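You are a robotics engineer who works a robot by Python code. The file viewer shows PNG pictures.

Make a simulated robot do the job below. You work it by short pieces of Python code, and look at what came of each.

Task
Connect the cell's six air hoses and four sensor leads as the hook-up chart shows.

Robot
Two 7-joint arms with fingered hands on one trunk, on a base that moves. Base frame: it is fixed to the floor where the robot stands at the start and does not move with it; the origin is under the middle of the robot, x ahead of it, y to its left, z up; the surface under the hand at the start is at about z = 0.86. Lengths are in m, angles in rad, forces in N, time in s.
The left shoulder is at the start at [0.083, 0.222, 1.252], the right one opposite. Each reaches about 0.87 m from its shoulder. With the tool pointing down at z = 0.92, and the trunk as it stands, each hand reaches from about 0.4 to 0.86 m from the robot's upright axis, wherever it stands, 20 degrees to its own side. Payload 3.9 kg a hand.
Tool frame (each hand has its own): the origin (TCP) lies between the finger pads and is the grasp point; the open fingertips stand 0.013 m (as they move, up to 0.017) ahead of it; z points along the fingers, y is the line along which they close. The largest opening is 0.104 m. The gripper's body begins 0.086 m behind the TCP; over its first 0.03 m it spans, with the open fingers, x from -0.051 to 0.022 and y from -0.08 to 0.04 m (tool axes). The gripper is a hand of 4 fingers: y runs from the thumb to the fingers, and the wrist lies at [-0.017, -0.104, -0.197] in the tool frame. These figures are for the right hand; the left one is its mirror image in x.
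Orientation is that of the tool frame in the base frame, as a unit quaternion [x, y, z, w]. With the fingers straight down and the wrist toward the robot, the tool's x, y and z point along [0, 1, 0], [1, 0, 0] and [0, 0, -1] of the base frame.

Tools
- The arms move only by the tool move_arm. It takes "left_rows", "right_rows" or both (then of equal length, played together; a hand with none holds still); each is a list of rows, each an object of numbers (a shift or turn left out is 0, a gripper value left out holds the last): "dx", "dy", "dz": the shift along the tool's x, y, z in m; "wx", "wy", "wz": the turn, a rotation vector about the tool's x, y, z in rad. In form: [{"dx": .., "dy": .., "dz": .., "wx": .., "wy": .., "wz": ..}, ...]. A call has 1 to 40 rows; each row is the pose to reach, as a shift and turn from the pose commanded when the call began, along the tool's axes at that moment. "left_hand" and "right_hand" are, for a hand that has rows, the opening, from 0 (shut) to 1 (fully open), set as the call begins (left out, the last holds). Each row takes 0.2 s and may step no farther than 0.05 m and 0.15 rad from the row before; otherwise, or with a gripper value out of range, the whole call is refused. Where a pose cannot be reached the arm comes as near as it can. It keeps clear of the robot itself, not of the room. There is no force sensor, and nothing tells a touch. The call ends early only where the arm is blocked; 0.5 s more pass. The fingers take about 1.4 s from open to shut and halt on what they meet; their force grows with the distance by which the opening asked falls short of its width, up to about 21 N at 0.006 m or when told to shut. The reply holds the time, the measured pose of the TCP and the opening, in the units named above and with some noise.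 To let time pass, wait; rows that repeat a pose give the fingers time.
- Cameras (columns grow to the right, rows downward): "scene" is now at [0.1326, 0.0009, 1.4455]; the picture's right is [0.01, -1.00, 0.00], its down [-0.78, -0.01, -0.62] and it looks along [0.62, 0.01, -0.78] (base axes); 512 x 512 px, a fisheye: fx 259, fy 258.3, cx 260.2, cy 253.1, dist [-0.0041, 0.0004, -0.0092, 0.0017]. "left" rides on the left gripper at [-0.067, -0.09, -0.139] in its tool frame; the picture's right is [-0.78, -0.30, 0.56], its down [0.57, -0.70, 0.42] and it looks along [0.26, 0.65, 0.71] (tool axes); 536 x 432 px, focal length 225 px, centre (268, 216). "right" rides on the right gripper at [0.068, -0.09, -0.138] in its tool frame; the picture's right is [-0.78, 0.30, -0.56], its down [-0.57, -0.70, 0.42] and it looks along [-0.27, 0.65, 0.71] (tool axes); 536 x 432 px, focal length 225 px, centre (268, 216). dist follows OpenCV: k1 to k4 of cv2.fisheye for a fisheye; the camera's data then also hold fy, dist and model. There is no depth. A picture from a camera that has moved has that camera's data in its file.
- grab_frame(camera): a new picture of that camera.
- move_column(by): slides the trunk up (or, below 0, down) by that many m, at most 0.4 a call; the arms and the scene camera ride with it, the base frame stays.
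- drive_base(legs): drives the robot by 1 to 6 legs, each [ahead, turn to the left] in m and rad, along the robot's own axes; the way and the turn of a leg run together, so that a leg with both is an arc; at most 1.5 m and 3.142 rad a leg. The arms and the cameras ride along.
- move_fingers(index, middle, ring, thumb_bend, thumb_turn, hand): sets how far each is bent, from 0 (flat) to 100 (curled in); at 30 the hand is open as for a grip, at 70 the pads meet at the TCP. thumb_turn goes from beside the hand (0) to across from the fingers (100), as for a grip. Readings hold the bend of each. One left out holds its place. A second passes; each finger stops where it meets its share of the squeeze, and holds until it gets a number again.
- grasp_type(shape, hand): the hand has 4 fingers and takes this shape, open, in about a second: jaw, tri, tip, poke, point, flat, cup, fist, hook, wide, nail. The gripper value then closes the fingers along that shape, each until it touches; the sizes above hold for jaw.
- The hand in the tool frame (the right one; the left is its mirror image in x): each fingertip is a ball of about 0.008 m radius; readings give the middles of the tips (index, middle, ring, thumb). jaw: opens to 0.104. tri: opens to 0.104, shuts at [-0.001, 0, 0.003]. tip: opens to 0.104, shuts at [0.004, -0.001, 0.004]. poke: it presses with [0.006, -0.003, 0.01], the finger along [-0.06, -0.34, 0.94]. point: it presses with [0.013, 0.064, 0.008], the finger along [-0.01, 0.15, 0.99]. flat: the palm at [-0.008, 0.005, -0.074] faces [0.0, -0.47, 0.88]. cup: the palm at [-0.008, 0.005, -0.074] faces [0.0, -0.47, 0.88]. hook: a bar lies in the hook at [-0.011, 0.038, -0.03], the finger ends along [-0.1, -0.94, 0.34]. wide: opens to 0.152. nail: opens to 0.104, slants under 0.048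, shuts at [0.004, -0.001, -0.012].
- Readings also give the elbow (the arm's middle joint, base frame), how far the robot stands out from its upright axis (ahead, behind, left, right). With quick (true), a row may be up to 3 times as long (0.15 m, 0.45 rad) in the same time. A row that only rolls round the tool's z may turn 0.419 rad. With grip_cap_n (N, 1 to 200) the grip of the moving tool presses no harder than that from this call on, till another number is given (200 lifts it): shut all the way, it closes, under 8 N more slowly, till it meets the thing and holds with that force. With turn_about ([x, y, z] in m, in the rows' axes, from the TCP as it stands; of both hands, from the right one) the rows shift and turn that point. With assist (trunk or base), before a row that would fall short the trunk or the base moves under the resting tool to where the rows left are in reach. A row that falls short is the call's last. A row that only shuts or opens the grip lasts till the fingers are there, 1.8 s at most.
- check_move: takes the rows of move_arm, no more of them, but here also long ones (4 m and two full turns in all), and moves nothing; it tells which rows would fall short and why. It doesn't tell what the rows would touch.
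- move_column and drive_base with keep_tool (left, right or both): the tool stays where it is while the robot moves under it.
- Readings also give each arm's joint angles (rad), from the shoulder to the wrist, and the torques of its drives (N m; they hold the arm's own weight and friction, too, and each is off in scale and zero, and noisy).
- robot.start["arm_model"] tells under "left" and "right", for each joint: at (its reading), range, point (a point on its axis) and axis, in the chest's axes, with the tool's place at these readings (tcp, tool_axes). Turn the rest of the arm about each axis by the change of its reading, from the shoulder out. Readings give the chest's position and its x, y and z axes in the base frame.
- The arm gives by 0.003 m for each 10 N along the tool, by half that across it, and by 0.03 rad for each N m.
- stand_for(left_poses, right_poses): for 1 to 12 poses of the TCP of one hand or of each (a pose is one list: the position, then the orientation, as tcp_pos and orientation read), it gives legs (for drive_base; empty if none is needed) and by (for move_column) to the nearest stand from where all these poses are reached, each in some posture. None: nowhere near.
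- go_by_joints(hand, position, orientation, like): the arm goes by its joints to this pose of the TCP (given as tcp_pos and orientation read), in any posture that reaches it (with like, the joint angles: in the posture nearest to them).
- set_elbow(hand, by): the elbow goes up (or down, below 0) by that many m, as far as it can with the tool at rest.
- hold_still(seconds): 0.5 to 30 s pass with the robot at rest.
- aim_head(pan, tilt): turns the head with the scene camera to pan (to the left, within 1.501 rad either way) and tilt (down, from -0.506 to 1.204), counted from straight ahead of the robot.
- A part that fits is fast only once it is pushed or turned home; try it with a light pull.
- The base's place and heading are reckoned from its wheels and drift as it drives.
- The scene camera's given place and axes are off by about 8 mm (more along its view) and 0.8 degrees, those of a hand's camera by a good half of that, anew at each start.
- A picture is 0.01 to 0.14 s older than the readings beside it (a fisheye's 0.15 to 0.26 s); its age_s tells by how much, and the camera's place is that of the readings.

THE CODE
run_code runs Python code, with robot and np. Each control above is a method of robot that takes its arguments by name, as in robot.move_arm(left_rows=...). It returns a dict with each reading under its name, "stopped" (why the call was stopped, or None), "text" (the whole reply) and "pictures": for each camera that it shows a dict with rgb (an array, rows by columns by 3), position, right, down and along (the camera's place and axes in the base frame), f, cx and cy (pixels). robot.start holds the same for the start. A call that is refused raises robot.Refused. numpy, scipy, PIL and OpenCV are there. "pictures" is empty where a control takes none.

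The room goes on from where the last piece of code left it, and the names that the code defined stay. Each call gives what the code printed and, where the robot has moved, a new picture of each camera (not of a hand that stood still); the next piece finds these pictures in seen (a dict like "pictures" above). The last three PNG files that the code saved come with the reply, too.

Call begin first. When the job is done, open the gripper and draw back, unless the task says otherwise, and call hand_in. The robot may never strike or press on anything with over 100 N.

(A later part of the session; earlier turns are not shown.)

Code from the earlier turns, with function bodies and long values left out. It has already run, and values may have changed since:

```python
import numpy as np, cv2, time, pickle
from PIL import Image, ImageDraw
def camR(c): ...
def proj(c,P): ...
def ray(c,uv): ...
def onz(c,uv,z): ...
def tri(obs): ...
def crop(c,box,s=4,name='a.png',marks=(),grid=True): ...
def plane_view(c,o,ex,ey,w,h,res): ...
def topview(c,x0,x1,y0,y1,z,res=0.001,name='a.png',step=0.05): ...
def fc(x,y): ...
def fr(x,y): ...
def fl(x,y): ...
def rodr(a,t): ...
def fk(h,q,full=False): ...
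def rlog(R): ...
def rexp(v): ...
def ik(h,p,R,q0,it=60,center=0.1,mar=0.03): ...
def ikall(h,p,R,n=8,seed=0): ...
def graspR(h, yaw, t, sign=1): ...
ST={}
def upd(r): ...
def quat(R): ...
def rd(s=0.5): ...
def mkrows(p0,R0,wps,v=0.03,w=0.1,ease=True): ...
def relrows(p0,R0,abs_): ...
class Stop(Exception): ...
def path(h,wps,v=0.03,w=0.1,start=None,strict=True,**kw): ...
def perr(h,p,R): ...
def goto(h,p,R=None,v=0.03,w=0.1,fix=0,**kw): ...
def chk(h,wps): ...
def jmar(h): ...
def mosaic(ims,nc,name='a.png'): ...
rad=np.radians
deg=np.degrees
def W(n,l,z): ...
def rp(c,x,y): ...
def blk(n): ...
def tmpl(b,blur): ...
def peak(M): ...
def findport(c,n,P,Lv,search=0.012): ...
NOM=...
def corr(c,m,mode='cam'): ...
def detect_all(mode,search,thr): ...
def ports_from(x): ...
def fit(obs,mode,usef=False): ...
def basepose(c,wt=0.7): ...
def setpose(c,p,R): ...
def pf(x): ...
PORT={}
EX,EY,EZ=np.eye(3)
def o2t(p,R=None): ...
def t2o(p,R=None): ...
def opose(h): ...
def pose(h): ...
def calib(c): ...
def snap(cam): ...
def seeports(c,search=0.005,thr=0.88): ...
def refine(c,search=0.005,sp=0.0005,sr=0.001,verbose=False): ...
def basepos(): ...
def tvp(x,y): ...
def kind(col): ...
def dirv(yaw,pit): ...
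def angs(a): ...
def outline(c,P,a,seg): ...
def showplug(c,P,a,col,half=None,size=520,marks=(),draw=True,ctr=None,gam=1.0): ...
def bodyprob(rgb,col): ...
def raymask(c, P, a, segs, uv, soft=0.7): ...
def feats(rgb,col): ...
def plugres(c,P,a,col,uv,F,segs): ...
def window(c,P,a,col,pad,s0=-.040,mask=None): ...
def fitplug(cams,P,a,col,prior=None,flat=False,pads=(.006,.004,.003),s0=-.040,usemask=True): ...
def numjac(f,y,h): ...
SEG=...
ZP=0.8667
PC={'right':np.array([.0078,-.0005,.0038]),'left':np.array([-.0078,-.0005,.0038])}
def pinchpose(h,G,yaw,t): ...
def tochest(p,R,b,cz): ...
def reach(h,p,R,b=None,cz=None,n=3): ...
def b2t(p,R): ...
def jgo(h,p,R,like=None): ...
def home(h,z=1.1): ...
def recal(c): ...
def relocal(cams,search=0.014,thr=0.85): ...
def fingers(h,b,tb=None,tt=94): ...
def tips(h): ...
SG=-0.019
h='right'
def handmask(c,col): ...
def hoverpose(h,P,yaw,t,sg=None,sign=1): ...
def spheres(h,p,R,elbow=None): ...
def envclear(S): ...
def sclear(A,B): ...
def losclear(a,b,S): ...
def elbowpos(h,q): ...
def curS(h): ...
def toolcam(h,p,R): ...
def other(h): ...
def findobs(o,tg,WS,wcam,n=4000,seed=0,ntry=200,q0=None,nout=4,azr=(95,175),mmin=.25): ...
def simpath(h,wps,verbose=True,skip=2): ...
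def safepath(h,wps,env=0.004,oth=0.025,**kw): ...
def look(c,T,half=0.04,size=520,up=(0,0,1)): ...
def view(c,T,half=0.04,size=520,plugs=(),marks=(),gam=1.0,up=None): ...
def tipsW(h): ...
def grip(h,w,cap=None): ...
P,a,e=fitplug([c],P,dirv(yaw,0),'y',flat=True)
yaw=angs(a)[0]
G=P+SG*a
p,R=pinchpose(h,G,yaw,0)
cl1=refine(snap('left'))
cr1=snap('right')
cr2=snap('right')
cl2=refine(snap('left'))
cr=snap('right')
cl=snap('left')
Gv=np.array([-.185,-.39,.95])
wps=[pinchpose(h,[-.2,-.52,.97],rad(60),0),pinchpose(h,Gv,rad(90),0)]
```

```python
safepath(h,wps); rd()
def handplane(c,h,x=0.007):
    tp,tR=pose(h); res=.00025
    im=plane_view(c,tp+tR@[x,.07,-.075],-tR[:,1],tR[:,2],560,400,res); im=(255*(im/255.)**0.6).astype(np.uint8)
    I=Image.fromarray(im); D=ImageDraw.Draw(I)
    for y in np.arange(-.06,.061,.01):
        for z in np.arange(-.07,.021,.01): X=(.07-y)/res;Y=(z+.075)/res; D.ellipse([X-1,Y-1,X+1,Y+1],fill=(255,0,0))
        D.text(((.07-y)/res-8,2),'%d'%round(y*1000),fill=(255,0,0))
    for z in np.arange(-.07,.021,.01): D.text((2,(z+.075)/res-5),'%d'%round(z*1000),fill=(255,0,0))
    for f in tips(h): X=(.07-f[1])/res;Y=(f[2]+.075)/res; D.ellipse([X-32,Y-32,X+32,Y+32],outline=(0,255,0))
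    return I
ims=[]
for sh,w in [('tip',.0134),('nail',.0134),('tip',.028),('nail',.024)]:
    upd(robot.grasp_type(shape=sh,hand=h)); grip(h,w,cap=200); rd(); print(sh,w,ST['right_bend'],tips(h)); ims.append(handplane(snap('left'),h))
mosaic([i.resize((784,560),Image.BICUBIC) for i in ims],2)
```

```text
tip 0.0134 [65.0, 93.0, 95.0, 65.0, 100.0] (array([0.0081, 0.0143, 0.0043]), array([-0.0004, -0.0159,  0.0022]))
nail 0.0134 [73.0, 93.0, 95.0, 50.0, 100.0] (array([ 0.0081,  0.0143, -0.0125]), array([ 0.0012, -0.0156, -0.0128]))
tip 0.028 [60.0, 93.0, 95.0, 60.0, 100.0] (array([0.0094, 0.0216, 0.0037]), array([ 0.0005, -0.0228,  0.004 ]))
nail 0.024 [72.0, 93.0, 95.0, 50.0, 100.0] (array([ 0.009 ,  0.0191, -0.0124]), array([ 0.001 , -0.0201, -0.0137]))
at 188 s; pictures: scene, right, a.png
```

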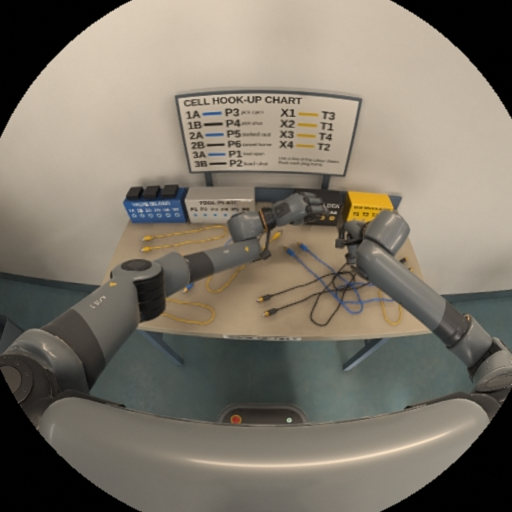

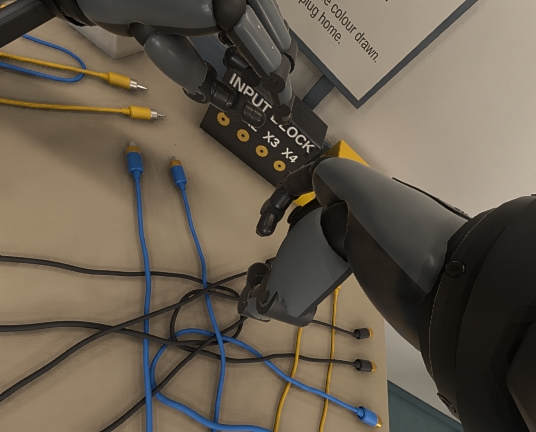

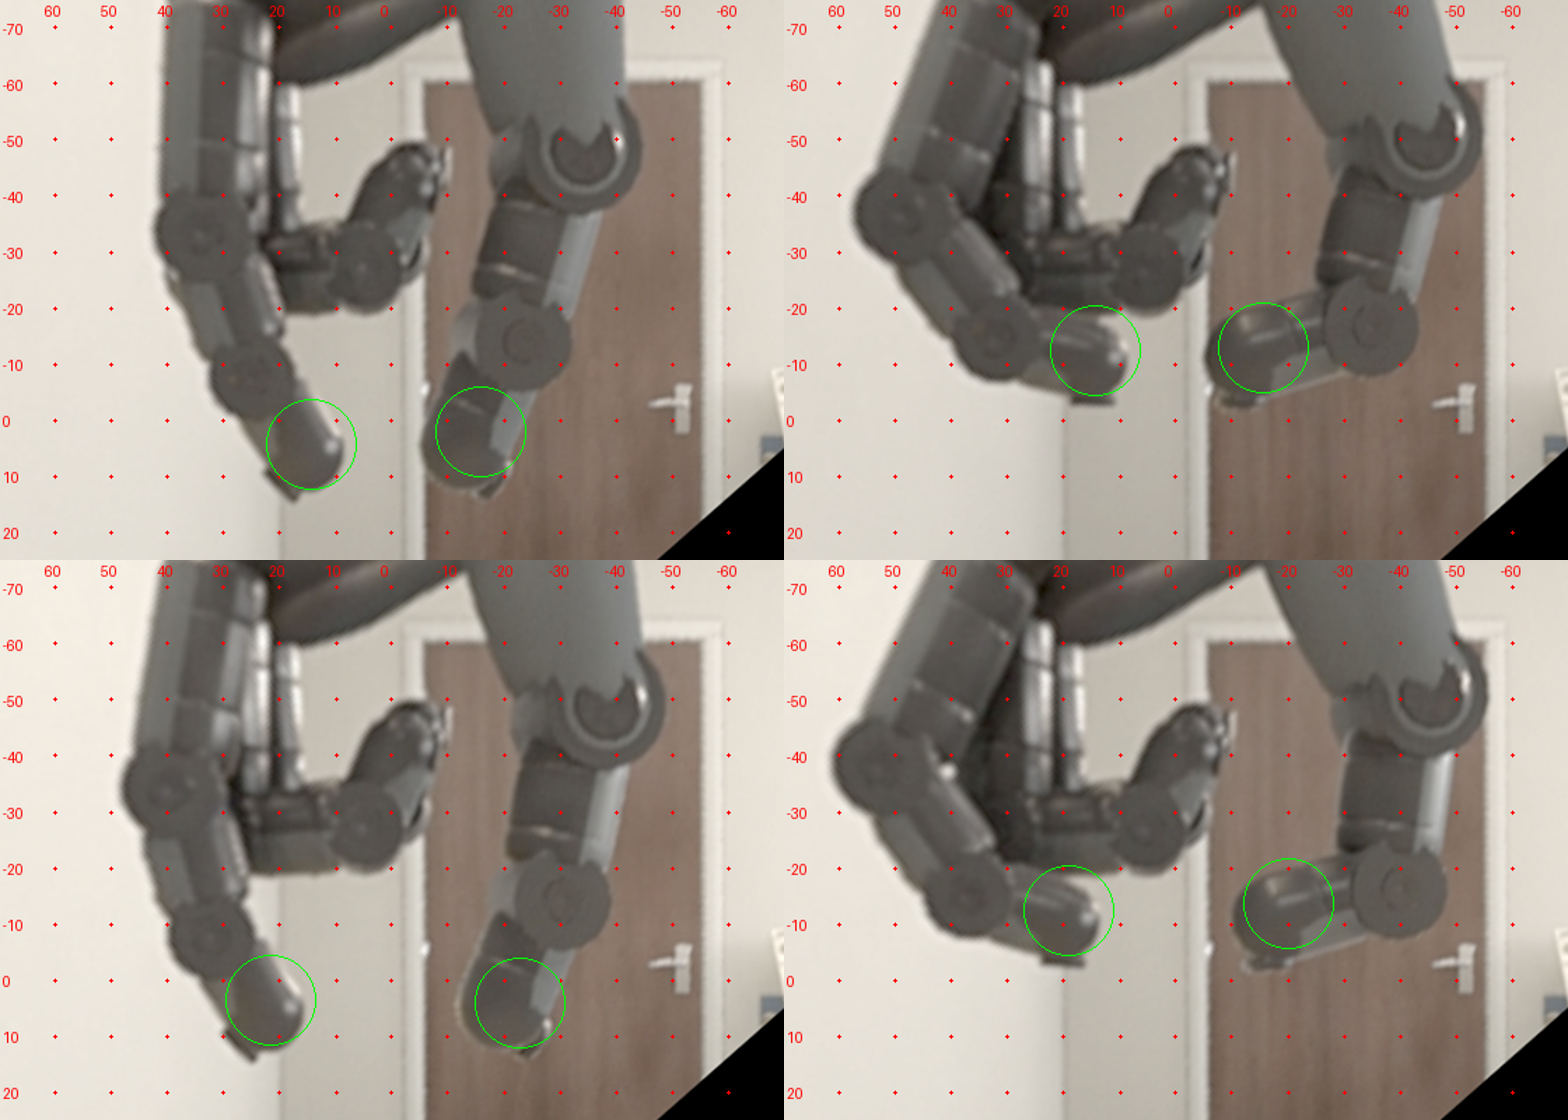

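```python
lib9='''
CMD={}
def cmdpose(h): return o2t(*CMD[h]) if h in CMD else pose(h)
def jgo(h,p,R,like=None):
    po,Ro=t2o(p,R); kw={} if like is None else dict(like=[float(a) for a in like])
    r=upd(robot.go_by_joints(hand=h,position=[float(a) for a in po],orientation=quat(Ro),**kw))
    if r['stopped']: CMD.pop(h,None); print('STOPPED',r['stopped']); raise Stop(r['stopped'])
    CMD[h]=(po,Ro); return r
def path(h,wps,v=0.03,w=0.1,strict=True,**kw):
    p0,R0=cmdpose(h)
    A=mkrows(p0,R0,wps,v,w); nmax=min(40,int(2.9/w))
    while A:
        a=A[:nmax];A=A[nmax:]
        r=upd(robot.move_arm(**{h+'_rows':relrows(p0,R0,a)},**kw))
        p0,R0=a[-1]; CMD[h]=t2o(p0,R0)
        if r['stopped']:
            print('STOPPED',r['stopped']); CMD.pop(h,None)
            if strict: raise Stop(r['stopped'])
            return r
    return r
def goto(h,p,R=None,v=0.03,w=0.1,fix=0,tol=.0006,**kw):
    if R is None: R=cmdpose(h)[1]
    r=path(h,[(p,R)],v,w,**kw)
    for i in range(fix):
        e,er=perr(h,p,R)
        if np.linalg.norm(e)<tol: break
        r=path(h,[(cmdpose(h)[0]+0.7*e,R)],v,w)
    return r
def shift(h,d,v=.03,**kw):
    p,R=cmdpose(h); return path(h,[(p+np.array(d,float),R)],v,**kw)
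def lag(h): return (perr(h,*cmdpose(h))[0]*1000).round(1)
'''
open('lib9.py','w').write(lib9); exec(lib9)
upd(robot.grasp_type(shape='tip',hand=h)); grip(h,.026)
PC['right']=np.array([.0055,-.0005,.0038])
safepath(h,[pinchpose(h,[-.2,-.52,.97],rad(60),0),pinchpose(h,[-.15,-.56,.94],rad(10),0)])
jgo(h,*pose(h),like=ST['right_joint angles']); print(ST['right_joint angles'],lag(h))
safepath(h,[hoverpose(h,P,yaw,0)]); rd(); print(ST['right_joint angles'],lag(h))
c=refine(snap(h),verbose=True)
P,a,e=fitplug([c],P,dirv(yaw,0),'y',flat=True); print(P,deg(angs(a)),e)
yaw=angs(a)[0]; G=P+SG*a; G[2]=0.870
p,R=pinchpose(h,G,yaw,0)
safepath(h,[(p+[0,0,.022],R)]); print(lag(h)); goto(h,p+[0,0,.004],R,v=.008); print(lag(h)); goto(h,p,R,v=.004); print(lag(h),tipsW(h))
cl1=refine(snap('left')); cr1=snap('right')
grip(h,0,cap=5); print('closed',ST['right_bend'],ST['right_gripper_width'],tips(h),tipsW(h),lag(h))
cr2=snap('right'); cl2=refine(snap('left'))
shift(h,[0,0,.016],v=.008); print('up',ST['right_bend'],ST['right_gripper_width'],tips(h))
cr=snap('right'); cl=refine(snap('left'))
u=np.array([0,0,.016])
mosaic([view(cr1,G,.04,520,[(P,a,'y')]),view(cr2,G,.04,520,[(P,a,'y')]),view(cr,G+u,.04,520,[(P+u,a,'y')]),view(cl1,G,.04,520,[(P,a,'y')]),view(cl2,G,.04,520,[(P,a,'y')]),view(cl,G+u,.04,520,[(P+u,a,'y')])],3)
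```

```text
[0.403, 0.646, -0.419, 1.62, 0.115, -1.887, 1.751] [0.6 0.3 1.4]
[0.538, 0.532, -0.471, 1.319, 0.094, -1.833, 1.876] [1.  1.4 1.8]
refine right ['T2', 'T3', 'T4'] [ 1.   0.4  0.4  0.6 -0.6 -0.6] res 0.12
[-0.074  -0.5667  0.8667] [5.3352 0.0238] 0.0676590819118905
[ 0.2 -0.1 -0.4]
[-1.2 -0.  -0.4]
[-0.4  0.9 -0.3] [array([-0.088 , -0.5892,  0.8689]), array([-0.0995, -0.5493,  0.872 ])]
closed [69.0, 96.0, 98.0, 66.0, 100.0] 0.0084 (array([0.008 , 0.0092, 0.0035]), array([-0.0016, -0.0144,  0.0035])) [array([-0.0891, -0.5788,  0.8702]), array([-0.1007, -0.5561,  0.8702])] [-0.5  0.9  0.1]
up [69.0, 100.0, 100.0, 66.0, 100.0] 0.0081 (array([0.008 , 0.0092, 0.0035]), array([-0.0016, -0.0144,  0.0035]))
at 201 s; pictures: scene, right, a.png
```

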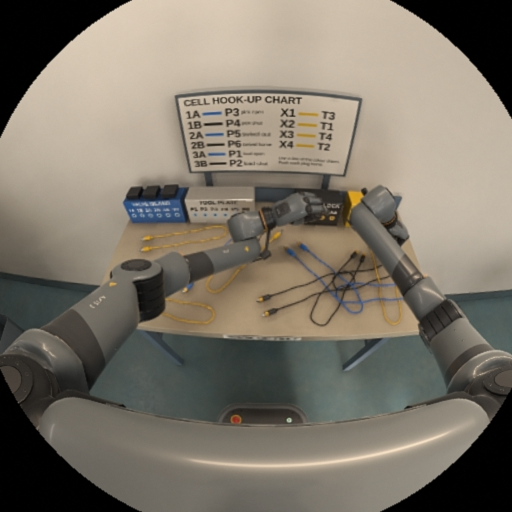

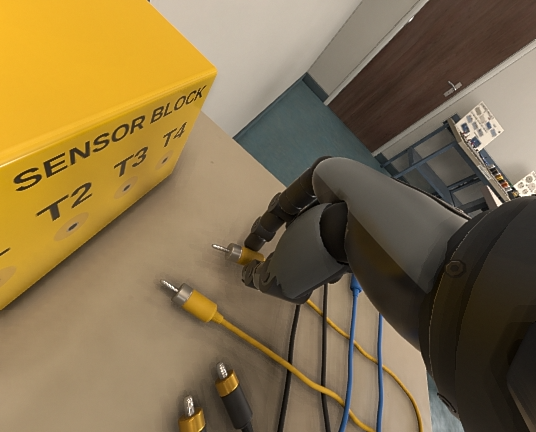

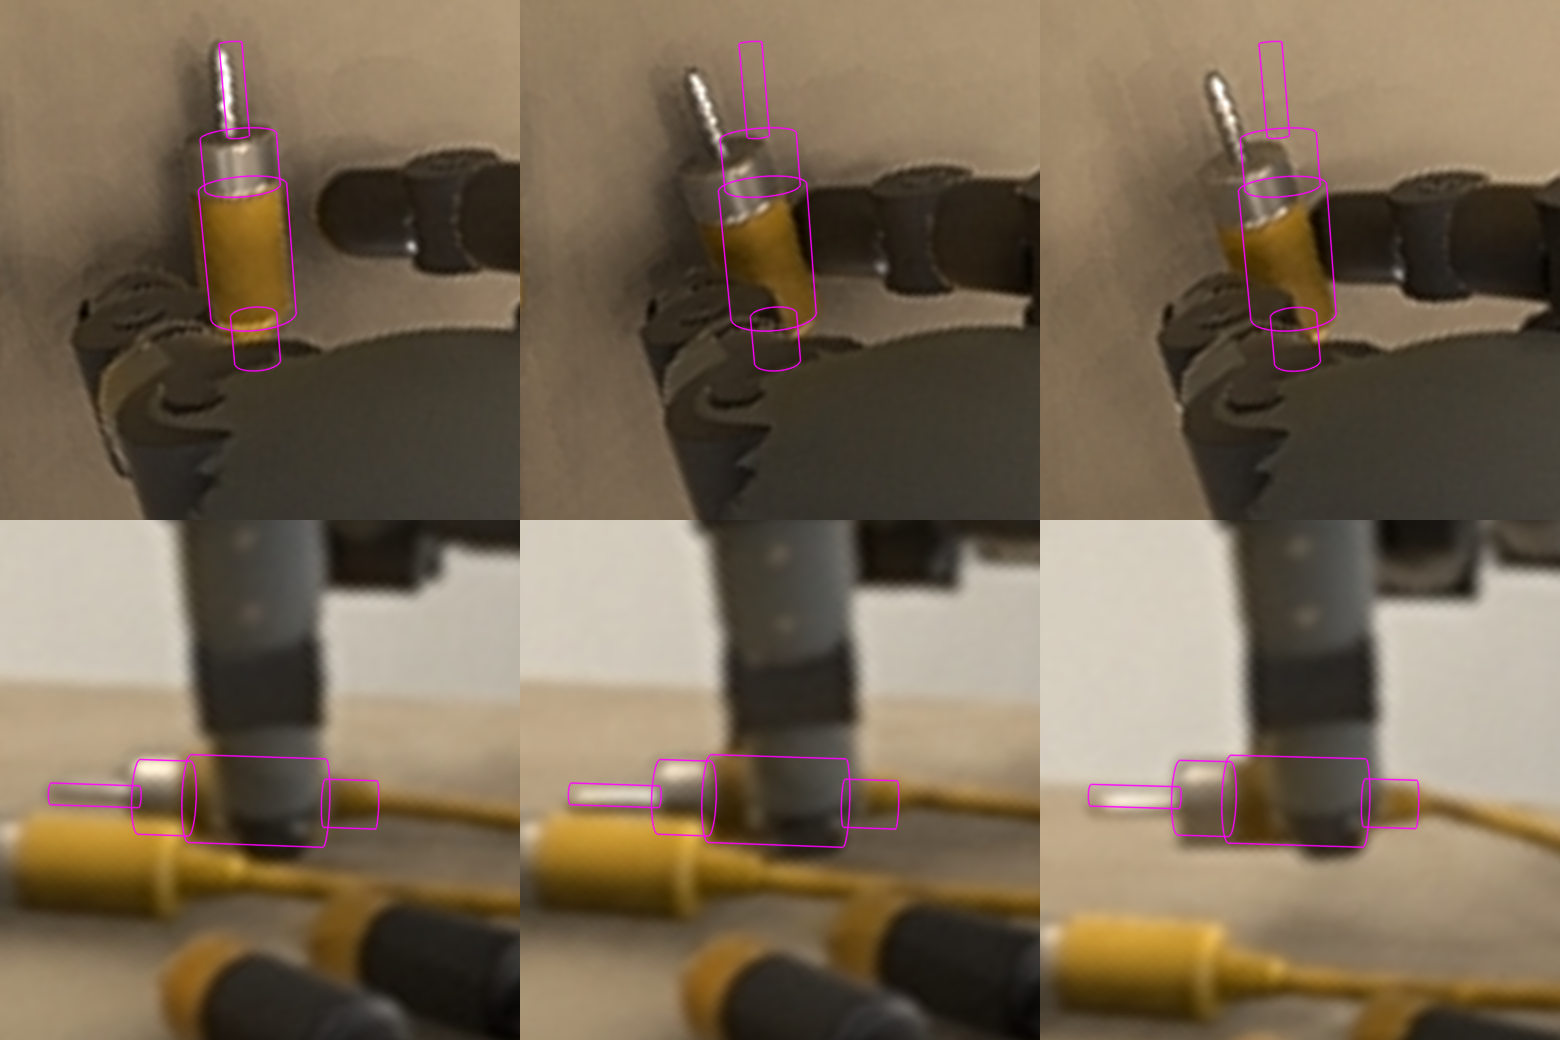

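```python
def inhand(h,P,a):
    tp,tR=pose(h); return tR.T@(P-tp),tR.T@a
def fromhand(h,Ph,ah,cmd=False):
    tp,tR=cmdpose(h) if cmd else pose(h); return tp+tR@Ph,tR@ah
P1,a1,e=fitplug([cr,cl],P+u+[-.001,.004,0],dirv(yaw+rad(14),0),'y'); print(P1,deg(angs(a1)),e,inhand(h,P1,a1))
Ph,ah=inhand(h,P1,a1)
shift(h,[0,0,.0175],v=.008); rd(4); print(ST['right_gripper_width'],tips(h))
cr=refine(snap('right'),verbose=True); cl=refine(snap('left'),verbose=True)
P1,a1,e=fitplug([cr,cl],*fromhand(h,Ph,ah),'y'); print(P1,deg(angs(a1)),e,inhand(h,P1,a1))
mosaic([view(cr,P1,.035,700,[(P1,a1,'y')]),view(cl,P1,.035,700,[(P1,a1,'y')])],2)
```

```text
[-0.0766 -0.558   0.8869] [22.0454  8.3662] 0.16709377389979949 (array([ 0.0231, -0.0091,  0.0035]), array([ 0.9461, -0.2897, -0.1446]))
0.0055 (array([0.0084, 0.0095, 0.0043]), array([-0.0005, -0.0143,  0.0032]))
refine right ['T2', 'T3'] [ 0.3  0.1 -0.7  0.4 -0.1 -0.1] res 0.09
refine left ['X3', 'X4', 'T1', 'T2', 'T3'] [-0.3 -0.3  0.4 -0.1 -0.2 -0.5] res 0.09
[-0.075  -0.5589  0.9035] [17.7827  8.5797] 0.17330928778115048 (array([ 0.0235, -0.0074,  0.0048]), array([ 0.9645, -0.2184, -0.1484]))
at 206 s; pictures: scene, right, a.png
```

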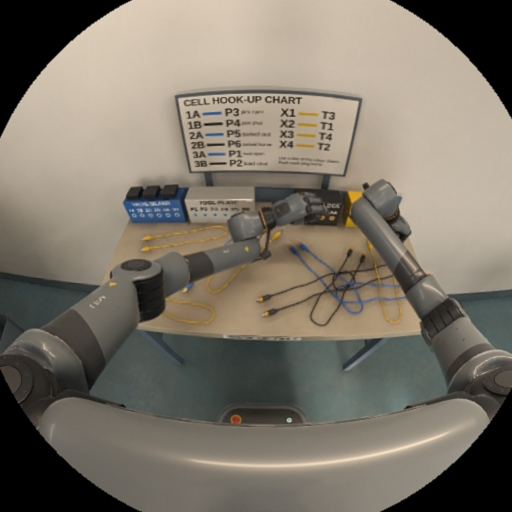

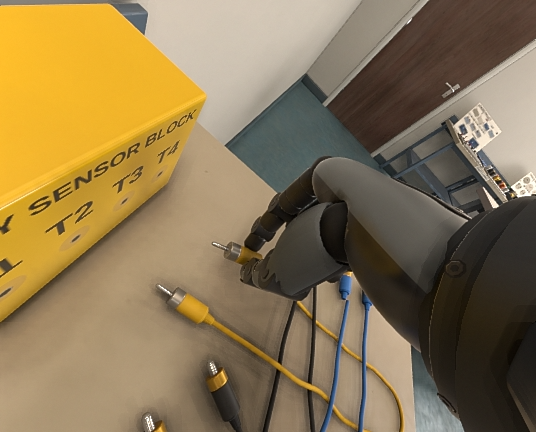

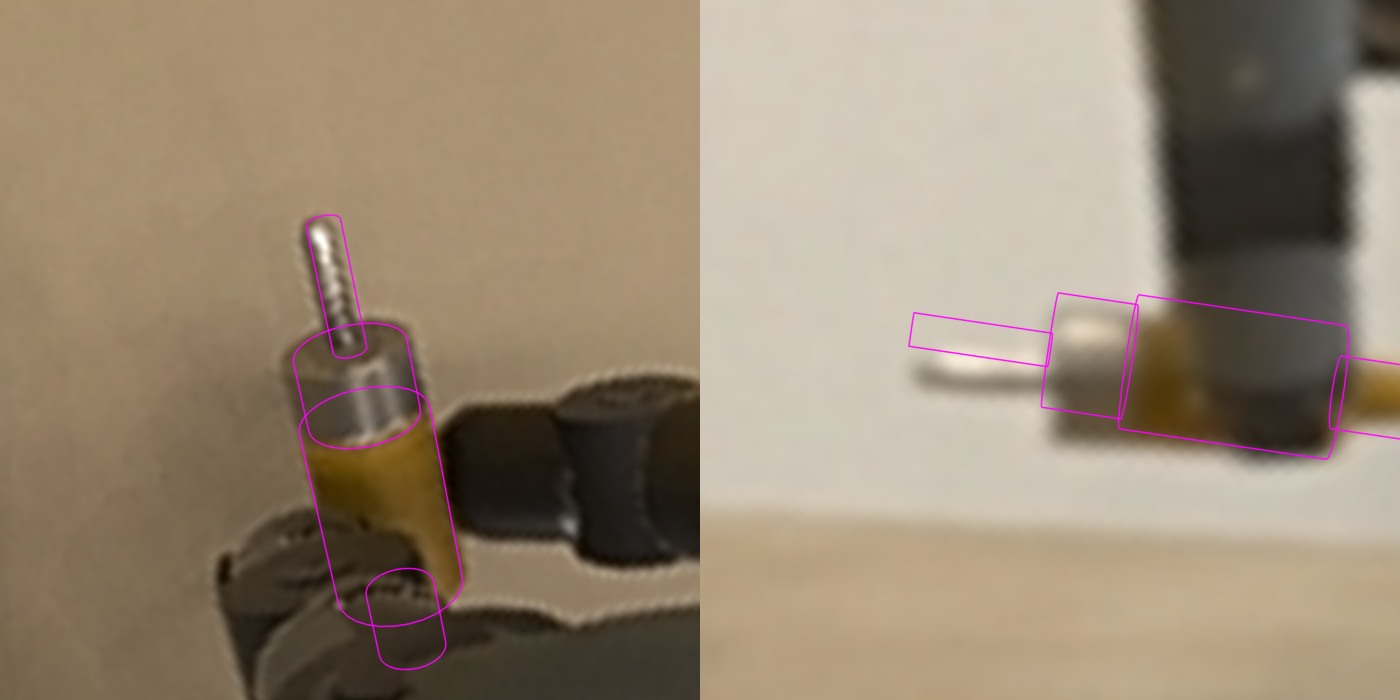

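```python
def vcam(c,T,half,size):
    al=np.array(T)-c['position']; up=(1,0,0) if abs(al[2])>0.7*np.linalg.norm(al) else (0,0,1)
    return look(c,T,half,size,up)
vr,vl=vcam(cr,P1,.035,700),vcam(cl,P1,.035,700)
A,e1=tri([(vr,(317,217)),(vl,(215,372))]); B,e2=tri([(vr,(346,352)),(vl,(352,377))])
print(A,e1,B,e2,np.linalg.norm(A-B),deg(angs(A-B)))
a2=(A-B)/np.linalg.norm(A-B); P2=A-a2*.014
Ph,ah=inhand(h,P2,a2); print(Ph,ah)
def alignR(R,ah,target=EX):
    a=R@ah; y,pt=angs(a); R=rexp([0,0,-y])@R; R=rexp([0,pt,0])@R; return R
def plugpose(h,Ph,ah,P,R=None):
    R=alignR(cmdpose(h)[1] if R is None else R,ah); return np.array(P)-R@Ph,R
p,R=plugpose(h,Ph,ah,PORT['T4']-[.014+.012,0,0])
simpath(h,[(p-[.03,0,0],R),(p,R),(p+[.026,0,0],R)]); print(chk(h,[(p-[.03,0,0],R),(p,R),(p+[.026,0,0],R)]))
print(envclear(spheres(h,p+[.026,0,0],R)).round(3))
```

```text
[-0.0617 -0.5565  0.9011] [array([-0.6, -1.1]), array([ 1.1, -0.4])] [-0.0754 -0.5598  0.9008] [array([-1.9, -3.7]), array([ 3.9, -1.5])] 0.01406806429708896 [13.7217  1.1349]
[ 0.0231 -0.0064  0.0075] [ 0.9884 -0.151  -0.0191]
sim right: env -0.010 other 0.085 jmar 0.23 err 0.0146 [ 1.24  0.55 -1.68  0.57  1.28 -1.44  2.13]
right hand would fall short: row 3 (row 3: the arm is stretched; short by 0.013 m and 0.0 rad; the last pose is in reach with the trunk moved by -0.05 m; with assist the robot looks for a place from which the rows are in reach)
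right fingertips at the last pose, as now bent (base frame): [[0.883, -0.346, 0.903], [0.863, -0.336, 0.963], [0.844, -0.336, 0.971], [0.871, -0.323, 0.904]]
[ 0.009  0.004  0.008  0.011  0.013  0.048  0.046  0.025 -0.003 -0.01   0.001  0.017  0.026  0.054  0.051 -0.001]
at 207 s; pictures: scene
```

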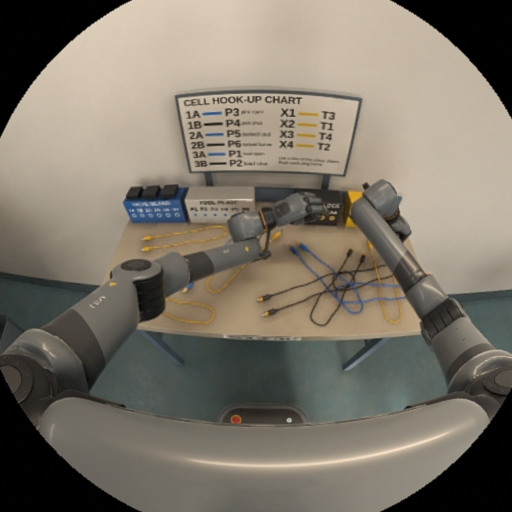

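```python
SKEW=rad(10)
def gR(h,yaw,t,sign=1): return graspR(h,yaw,t,sign)@rexp([0,0,SKEW*(1 if h=='right' else -1)])
PC={'right':np.array([.004,-.001,.0045]),'left':np.array([-.004,-.001,.0045])}
def pinchpose(h,G,yaw,t,sign=1):
    R=gR(h,yaw,t,sign); return np.array(G,float)-R@PC[h],R
def hoverpose(h,P,yaw,t,sign=1):
    a=dirv(yaw,0); R=gR(h,yaw,t,sign); G=P+SG*a
    up=R@(NOM[h][0]-PC[h]); up/=np.linalg.norm(up)
    return G+up*0.045-a*sign*0.035-R@PC[h],R
p,R=plugpose(h,Ph,ah,[-.085,-.585,ZP+.001]); R=rexp([0,0,rad(5)])@R; p=np.array([-.085,-.585,ZP+.001])-R@Ph
safepath(h,[(p+[0,0,.015],R),(p,R)],v=.01); grip(h,.026); shift(h,[0,0,.03],v=.015)
T_=rad(25); P=np.array([-.085,-.585,ZP]); yaw=rad(5)
safepath(h,[hoverpose(h,P,yaw,T_)]); rd(); print(ST['right_joint angles'],lag(h))
c=refine(snap(h),verbose=True)
P,a,e=fitplug([c],P,dirv(yaw,0),'y',flat=True); print(P,deg(angs(a)),e)
mosaic([view(c,P,.04,520,[(P,a,'y')])],1)
```

```text
[0.206, 0.585, -0.358, 1.677, -0.077, -1.607, 2.204] [-0.5 -0.3 -0.6]
refine right ['T2', 'T3', 'T4'] [ 0.1 -0.5 -0.1  0.2  0.  -0.8] res 0.08
[-0.0815 -0.5889  0.8667] [-2.6954 -0.0477] 0.08532076021823358
at 213 s; pictures: scene, right, a.png
```

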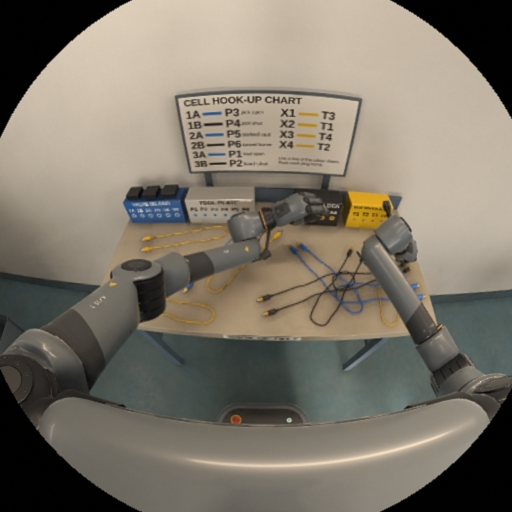

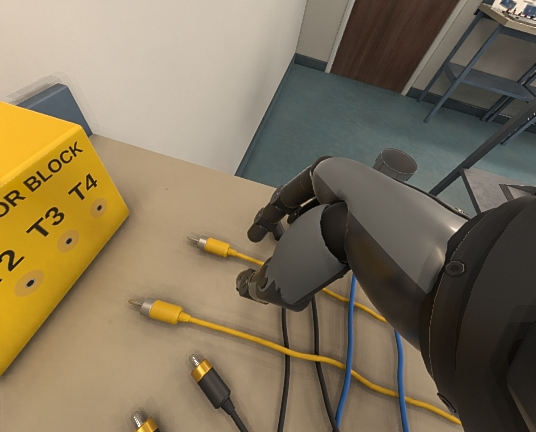

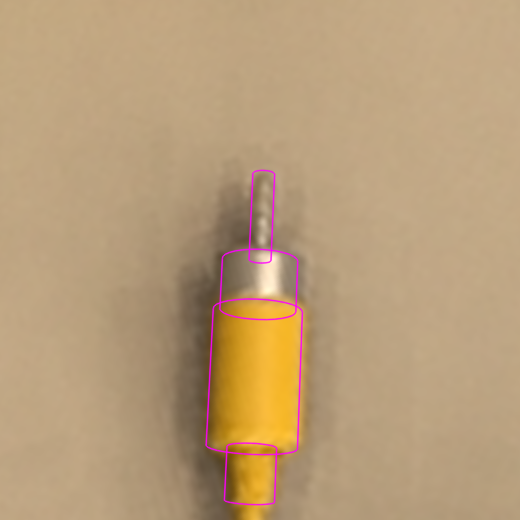

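```python
def pick(h,P,a,t=None,sign=1,zg=.8695,lift=.033,cap=5,sg=None):
    t=T_ if t is None else t
    yaw=angs(a)[0]; G=P+(SG if sg is None else sg)*a; G[2]=zg
    p,R=pinchpose(h,G,yaw,t,sign)
    safepath(h,[(p+[0,0,.025],R)]); goto(h,p+[0,0,.006],R,v=.008); e=perr(h,p+[0,0,.006],R)[0]; e[2]=0
    goto(h,p+0.7*e,R,v=.003); print('down',(perr(h,p,R)[0]*1000).round(1),end=' ')
    grip(h,0,cap=cap); print('closed',ST[h+'_gripper_width'],(perr(h,p,R)[0]*1000).round(1),end=' ')
    H=inhand(h,P,a)
    shift(h,[0,0,lift],v=.008); print('up',ST[h+'_gripper_width'],tips(h))
    return H
Ph,ah=pick(h,P,a)
cr=refine(snap('right'),verbose=True); cl=refine(snap('left'),verbose=True)
P1,a1=fromhand(h,Ph,ah)
mosaic([view(cr,P1,.035,700,[(P1,a1,'y')]),view(cl,P1,.035,700,[(P1,a1,'y')])],2)
```

```text
down [-0.1 -1.5  1. ] closed 0.0097 [-0.2 -1.7  0.7] up 0.0088 (array([0.0076, 0.0096, 0.0038]), array([ 0.0009, -0.0141,  0.0026]))
refine right ['T2', 'T3', 'T4'] [-0.  -0.8  0.4 -0.1 -0.1 -1. ] res 0.08
refine left ['X3', 'X4', 'T1', 'T2', 'T3'] [ 0.  -0.4  0.5  0.1 -0.3  0.1] res 0.15
at 219 s; pictures: scene, right, a.png
```

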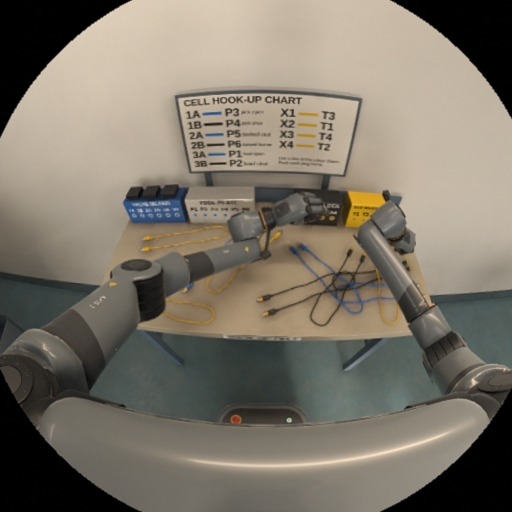

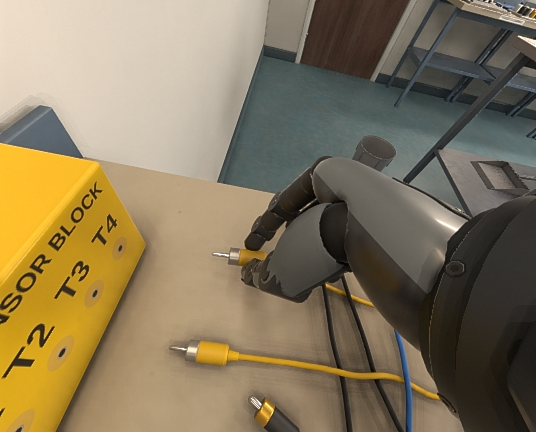

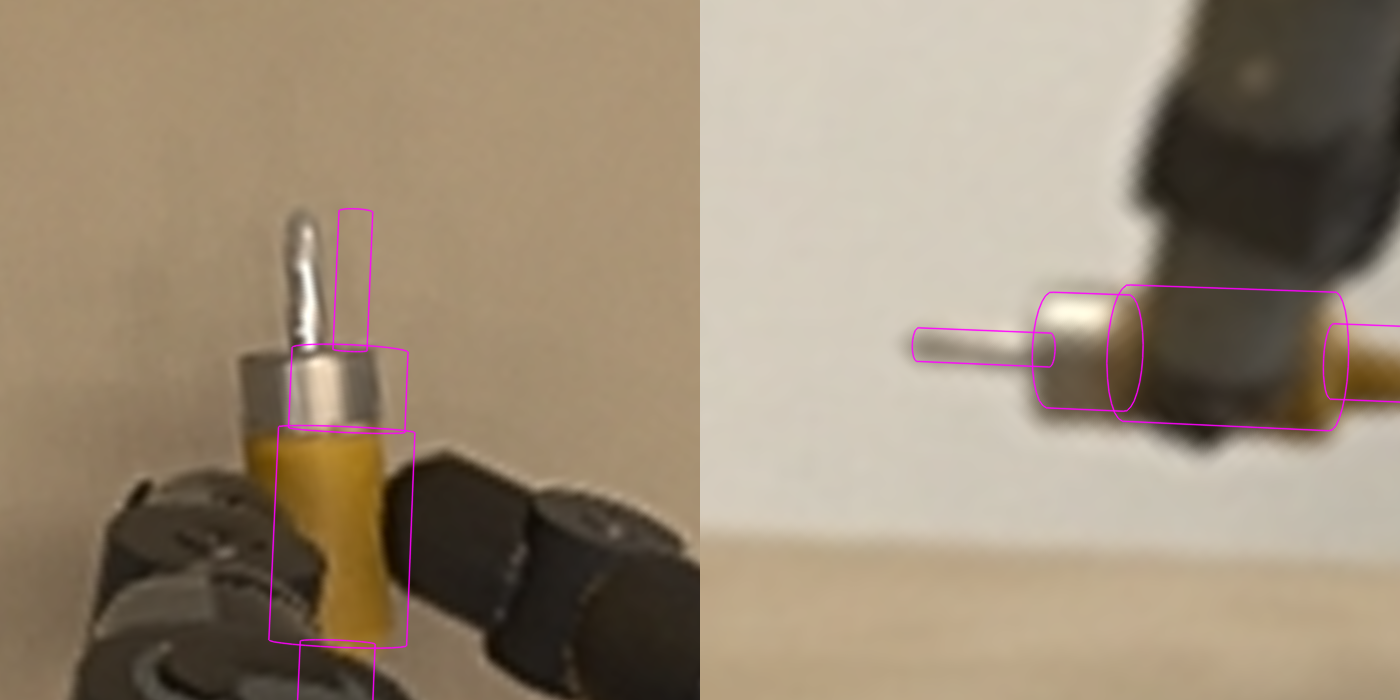

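```python
SEG['sen']=[(0,.014,.0017,'pin'),(-.008,0,.0066,'collar'),(-.029,-.008,.0068,'body'),(-.037,-.029,.0037,'body')]
vr,vl=vcam(cr,P1,.035,700),vcam(cl,P1,.035,700)
A,e1=tri([(vr,(301,210)),(vl,(212,346))]); B,e2=tri([(vr,(310,353)),(vl,(345,355))])
print(A,e1,B,e2,np.linalg.norm(A-B),deg(angs(A-B)))
a2=(A-B)/np.linalg.norm(A-B); P2=A-a2*.014
Ph,ah=inhand(h,P2,a2); print(Ph,ah)
p,R=plugpose(h,Ph,ah,PORT['T4']-[.014+.006,0,0])
wps=[(p-[.03,0,0],R),(p,R),(p+[.023,0,0],R)]
simpath(h,wps); print(chk(h,wps))
safepath(h,wps[:1],v=.02); print(lag(h)); path(h,wps[1:2],v=.008); print(lag(h),ST['right_joint angles'])
cr=refine(snap('right'),verbose=True); cl=refine(snap('left'),verbose=True)
P1,a1=fromhand(h,Ph,ah); print(P1-PORT['T4'],deg(angs(a1)))
Tv=PORT['T4']-[.012,0,0]
mosaic([view(cr,Tv,.028,700,[(P1,a1,'y')],[PORT['T4']]),view(cl,Tv,.028,700,[(P1,a1,'y')],[PORT['T4']])],2)
```

```text
[-0.0672 -0.5841  0.9006] [array([1.2, 4.6]), array([-4.7, -0.1])] [-0.0809 -0.5852  0.9   ] [array([0.3, 1.1]), array([-1.1,  0.1])] 0.013819450982332337 [4.902  2.4798]
[ 0.0187 -0.0062  0.014 ] [ 0.8789 -0.2879  0.3802]
sim right: env -0.001 other 0.070 jmar 0.36 err 0.0000 [ 0.76  0.37 -0.38  0.83 -0.09 -1.51  2.3 ]
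every row is in reach
right fingertips at the last pose, as now bent (base frame): [[0.884, -0.342, 0.905], [0.844, -0.332, 0.953], [0.824, -0.33, 0.952], [0.877, -0.318, 0.904]]
[ 1.4  0.2 -0.3]
[ 0.4 -0.5 -0. ] [0.653, 0.433, -0.412, 1.023, -0.042, -1.588, 2.314]
no ports
refine left ['X3', 'X4', 'T1', 'T2'] [-0.3 -0.2  0.3 -0.8 -0.2 -0.4] res 0.11
[-0.0204  0.0005 -0.0001] [-0.0511 -0.2227]
at 223 s; pictures: scene, right, a.png
```

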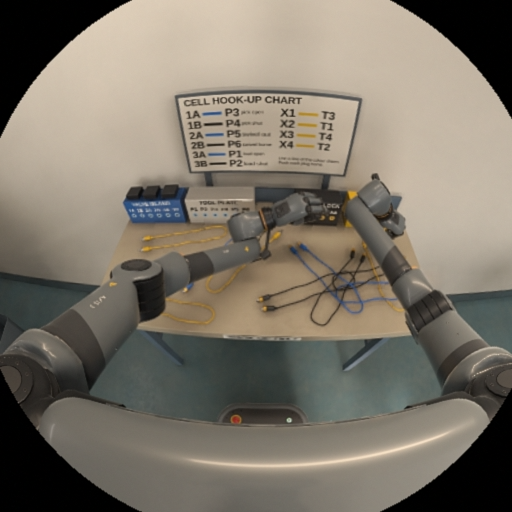

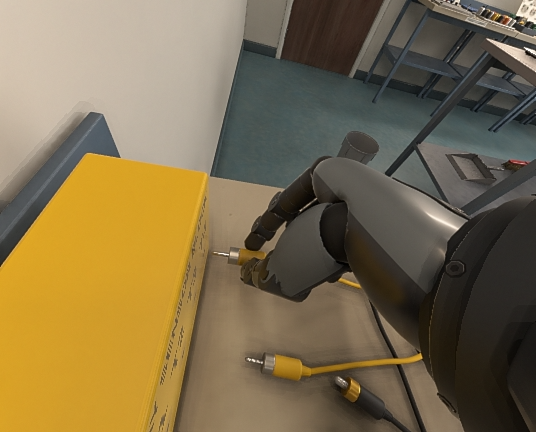

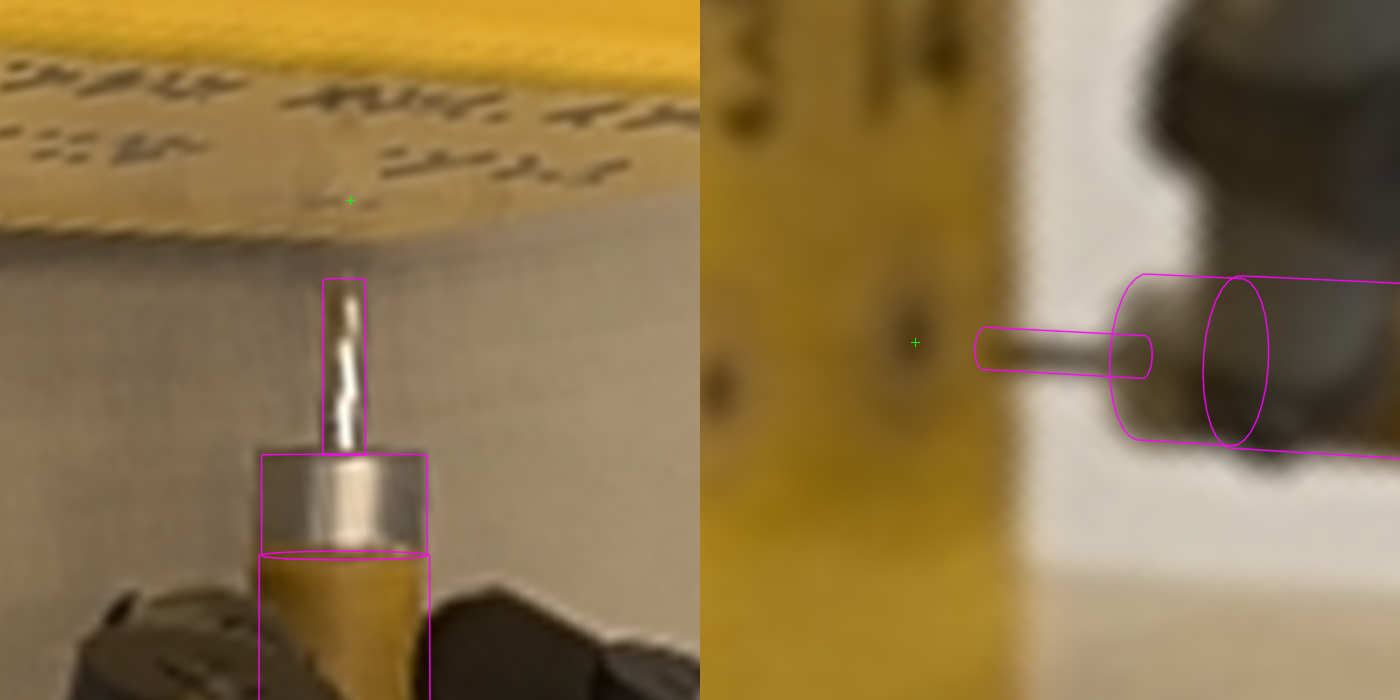

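```python
ims=[];ims2=[]
for d in [.010,.006,.005]:
    shift(h,[d,0,0],v=.003); 
    P1,a1=fromhand(h,Ph,ah); print(((P1-PORT['T4'])*1000).round(1),lag(h),ST['right_gripper_width'],tips(h),ST['right_joint torques'])
    cr=snap('right'); cl=refine(snap('left'))
    ims.append(view(cr,Tv,.026,520,[(P1,a1,'y')],[PORT['T4']])); ims2.append(view(cl,Tv,.026,520,[(P1,a1,'y')],[PORT['T4']]))
    if lag(h)[0]>2.5: break
mosaic(ims+ims2,len(ims))
```

```text
[-10.4   0.5  -0.5] [ 0.3 -0.5  0.4] 0.0087 (array([0.0076, 0.0096, 0.0038]), array([-0.0005, -0.0128,  0.0029])) [18.99, 5.45, 3.31, 5.73, -1.68, 0.74, 0.07]
[-4.1  0.1  1.4] [ 0.1 -0.1 -1.4] 0.0068 (array([0.0072, 0.0068, 0.0025]), array([ 0.    , -0.0103,  0.0028])) [17.26, 4.87, 3.08, 5.62, -1.31, 0.51, 0.0]
[-1.3 -1.   0.6] [ 2.2  0.9 -0.7] 0.0065 (array([0.0072, 0.0068, 0.0025]), array([ 0.0001, -0.0098,  0.0018])) [18.77, 5.0, 3.04, 4.8, -1.25, 1.18, -0.01]
at 227 s; pictures: scene, right, a.png
```

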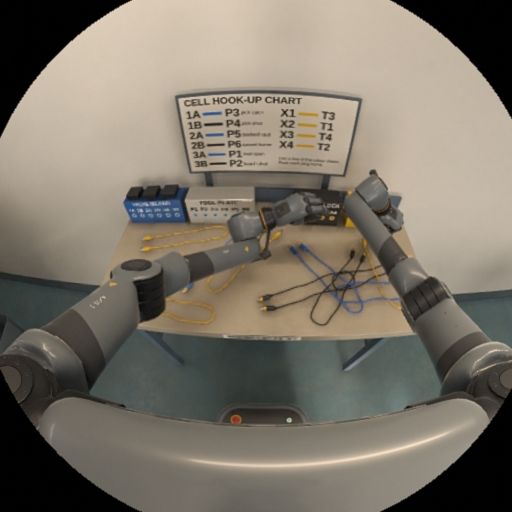

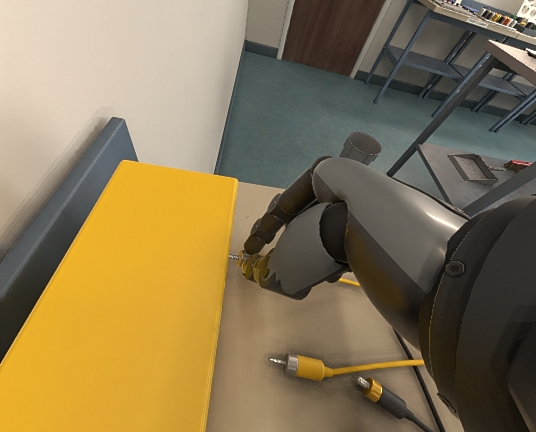

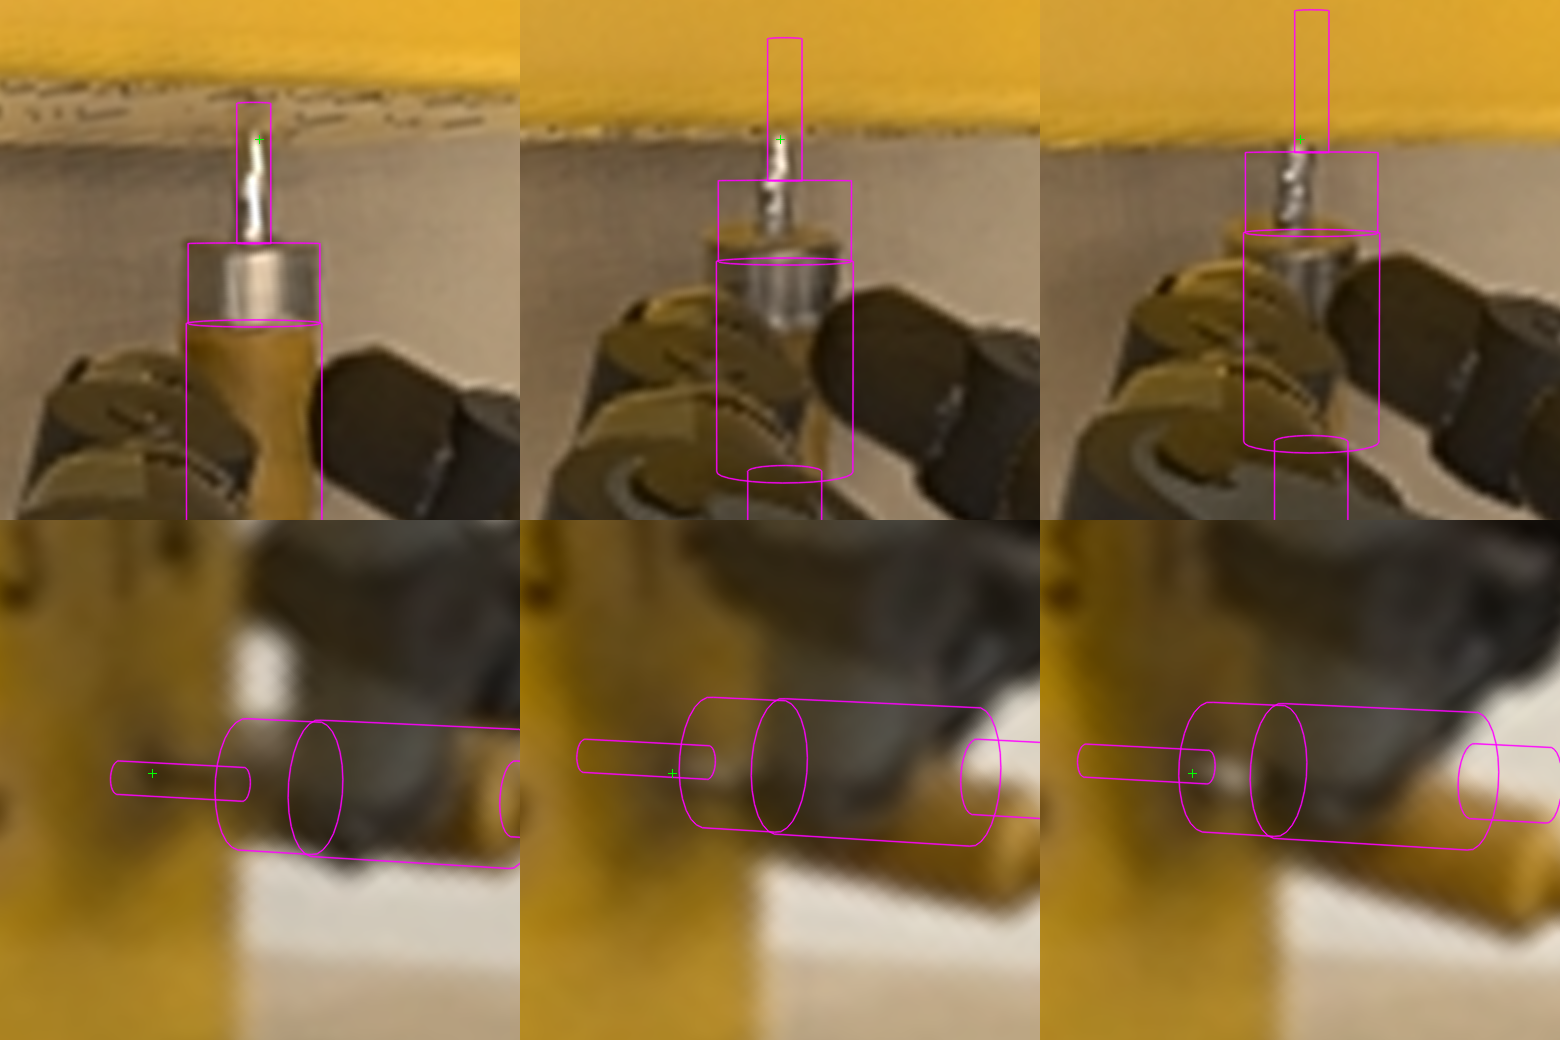

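```python
shift(h,[-.002,0,0],v=.003)
cl0=refine(snap('left'))
grip(h,.024); cl1=refine(snap('left')); cr1=snap('right')
shift(h,[-.03,0,.035],v=.01)
cr=refine(snap('right')); cl=refine(snap('left'))
Tv2=PORT['T4']-[.02,0,.01]
mosaic([view(c,Tv2,.04,520,[],[PORT['T4']],gam=.7) for c in (cl0,cl1,cl,cr1,cr)],3)
```

```text
at 231 s; pictures: scene, right, a.png
```

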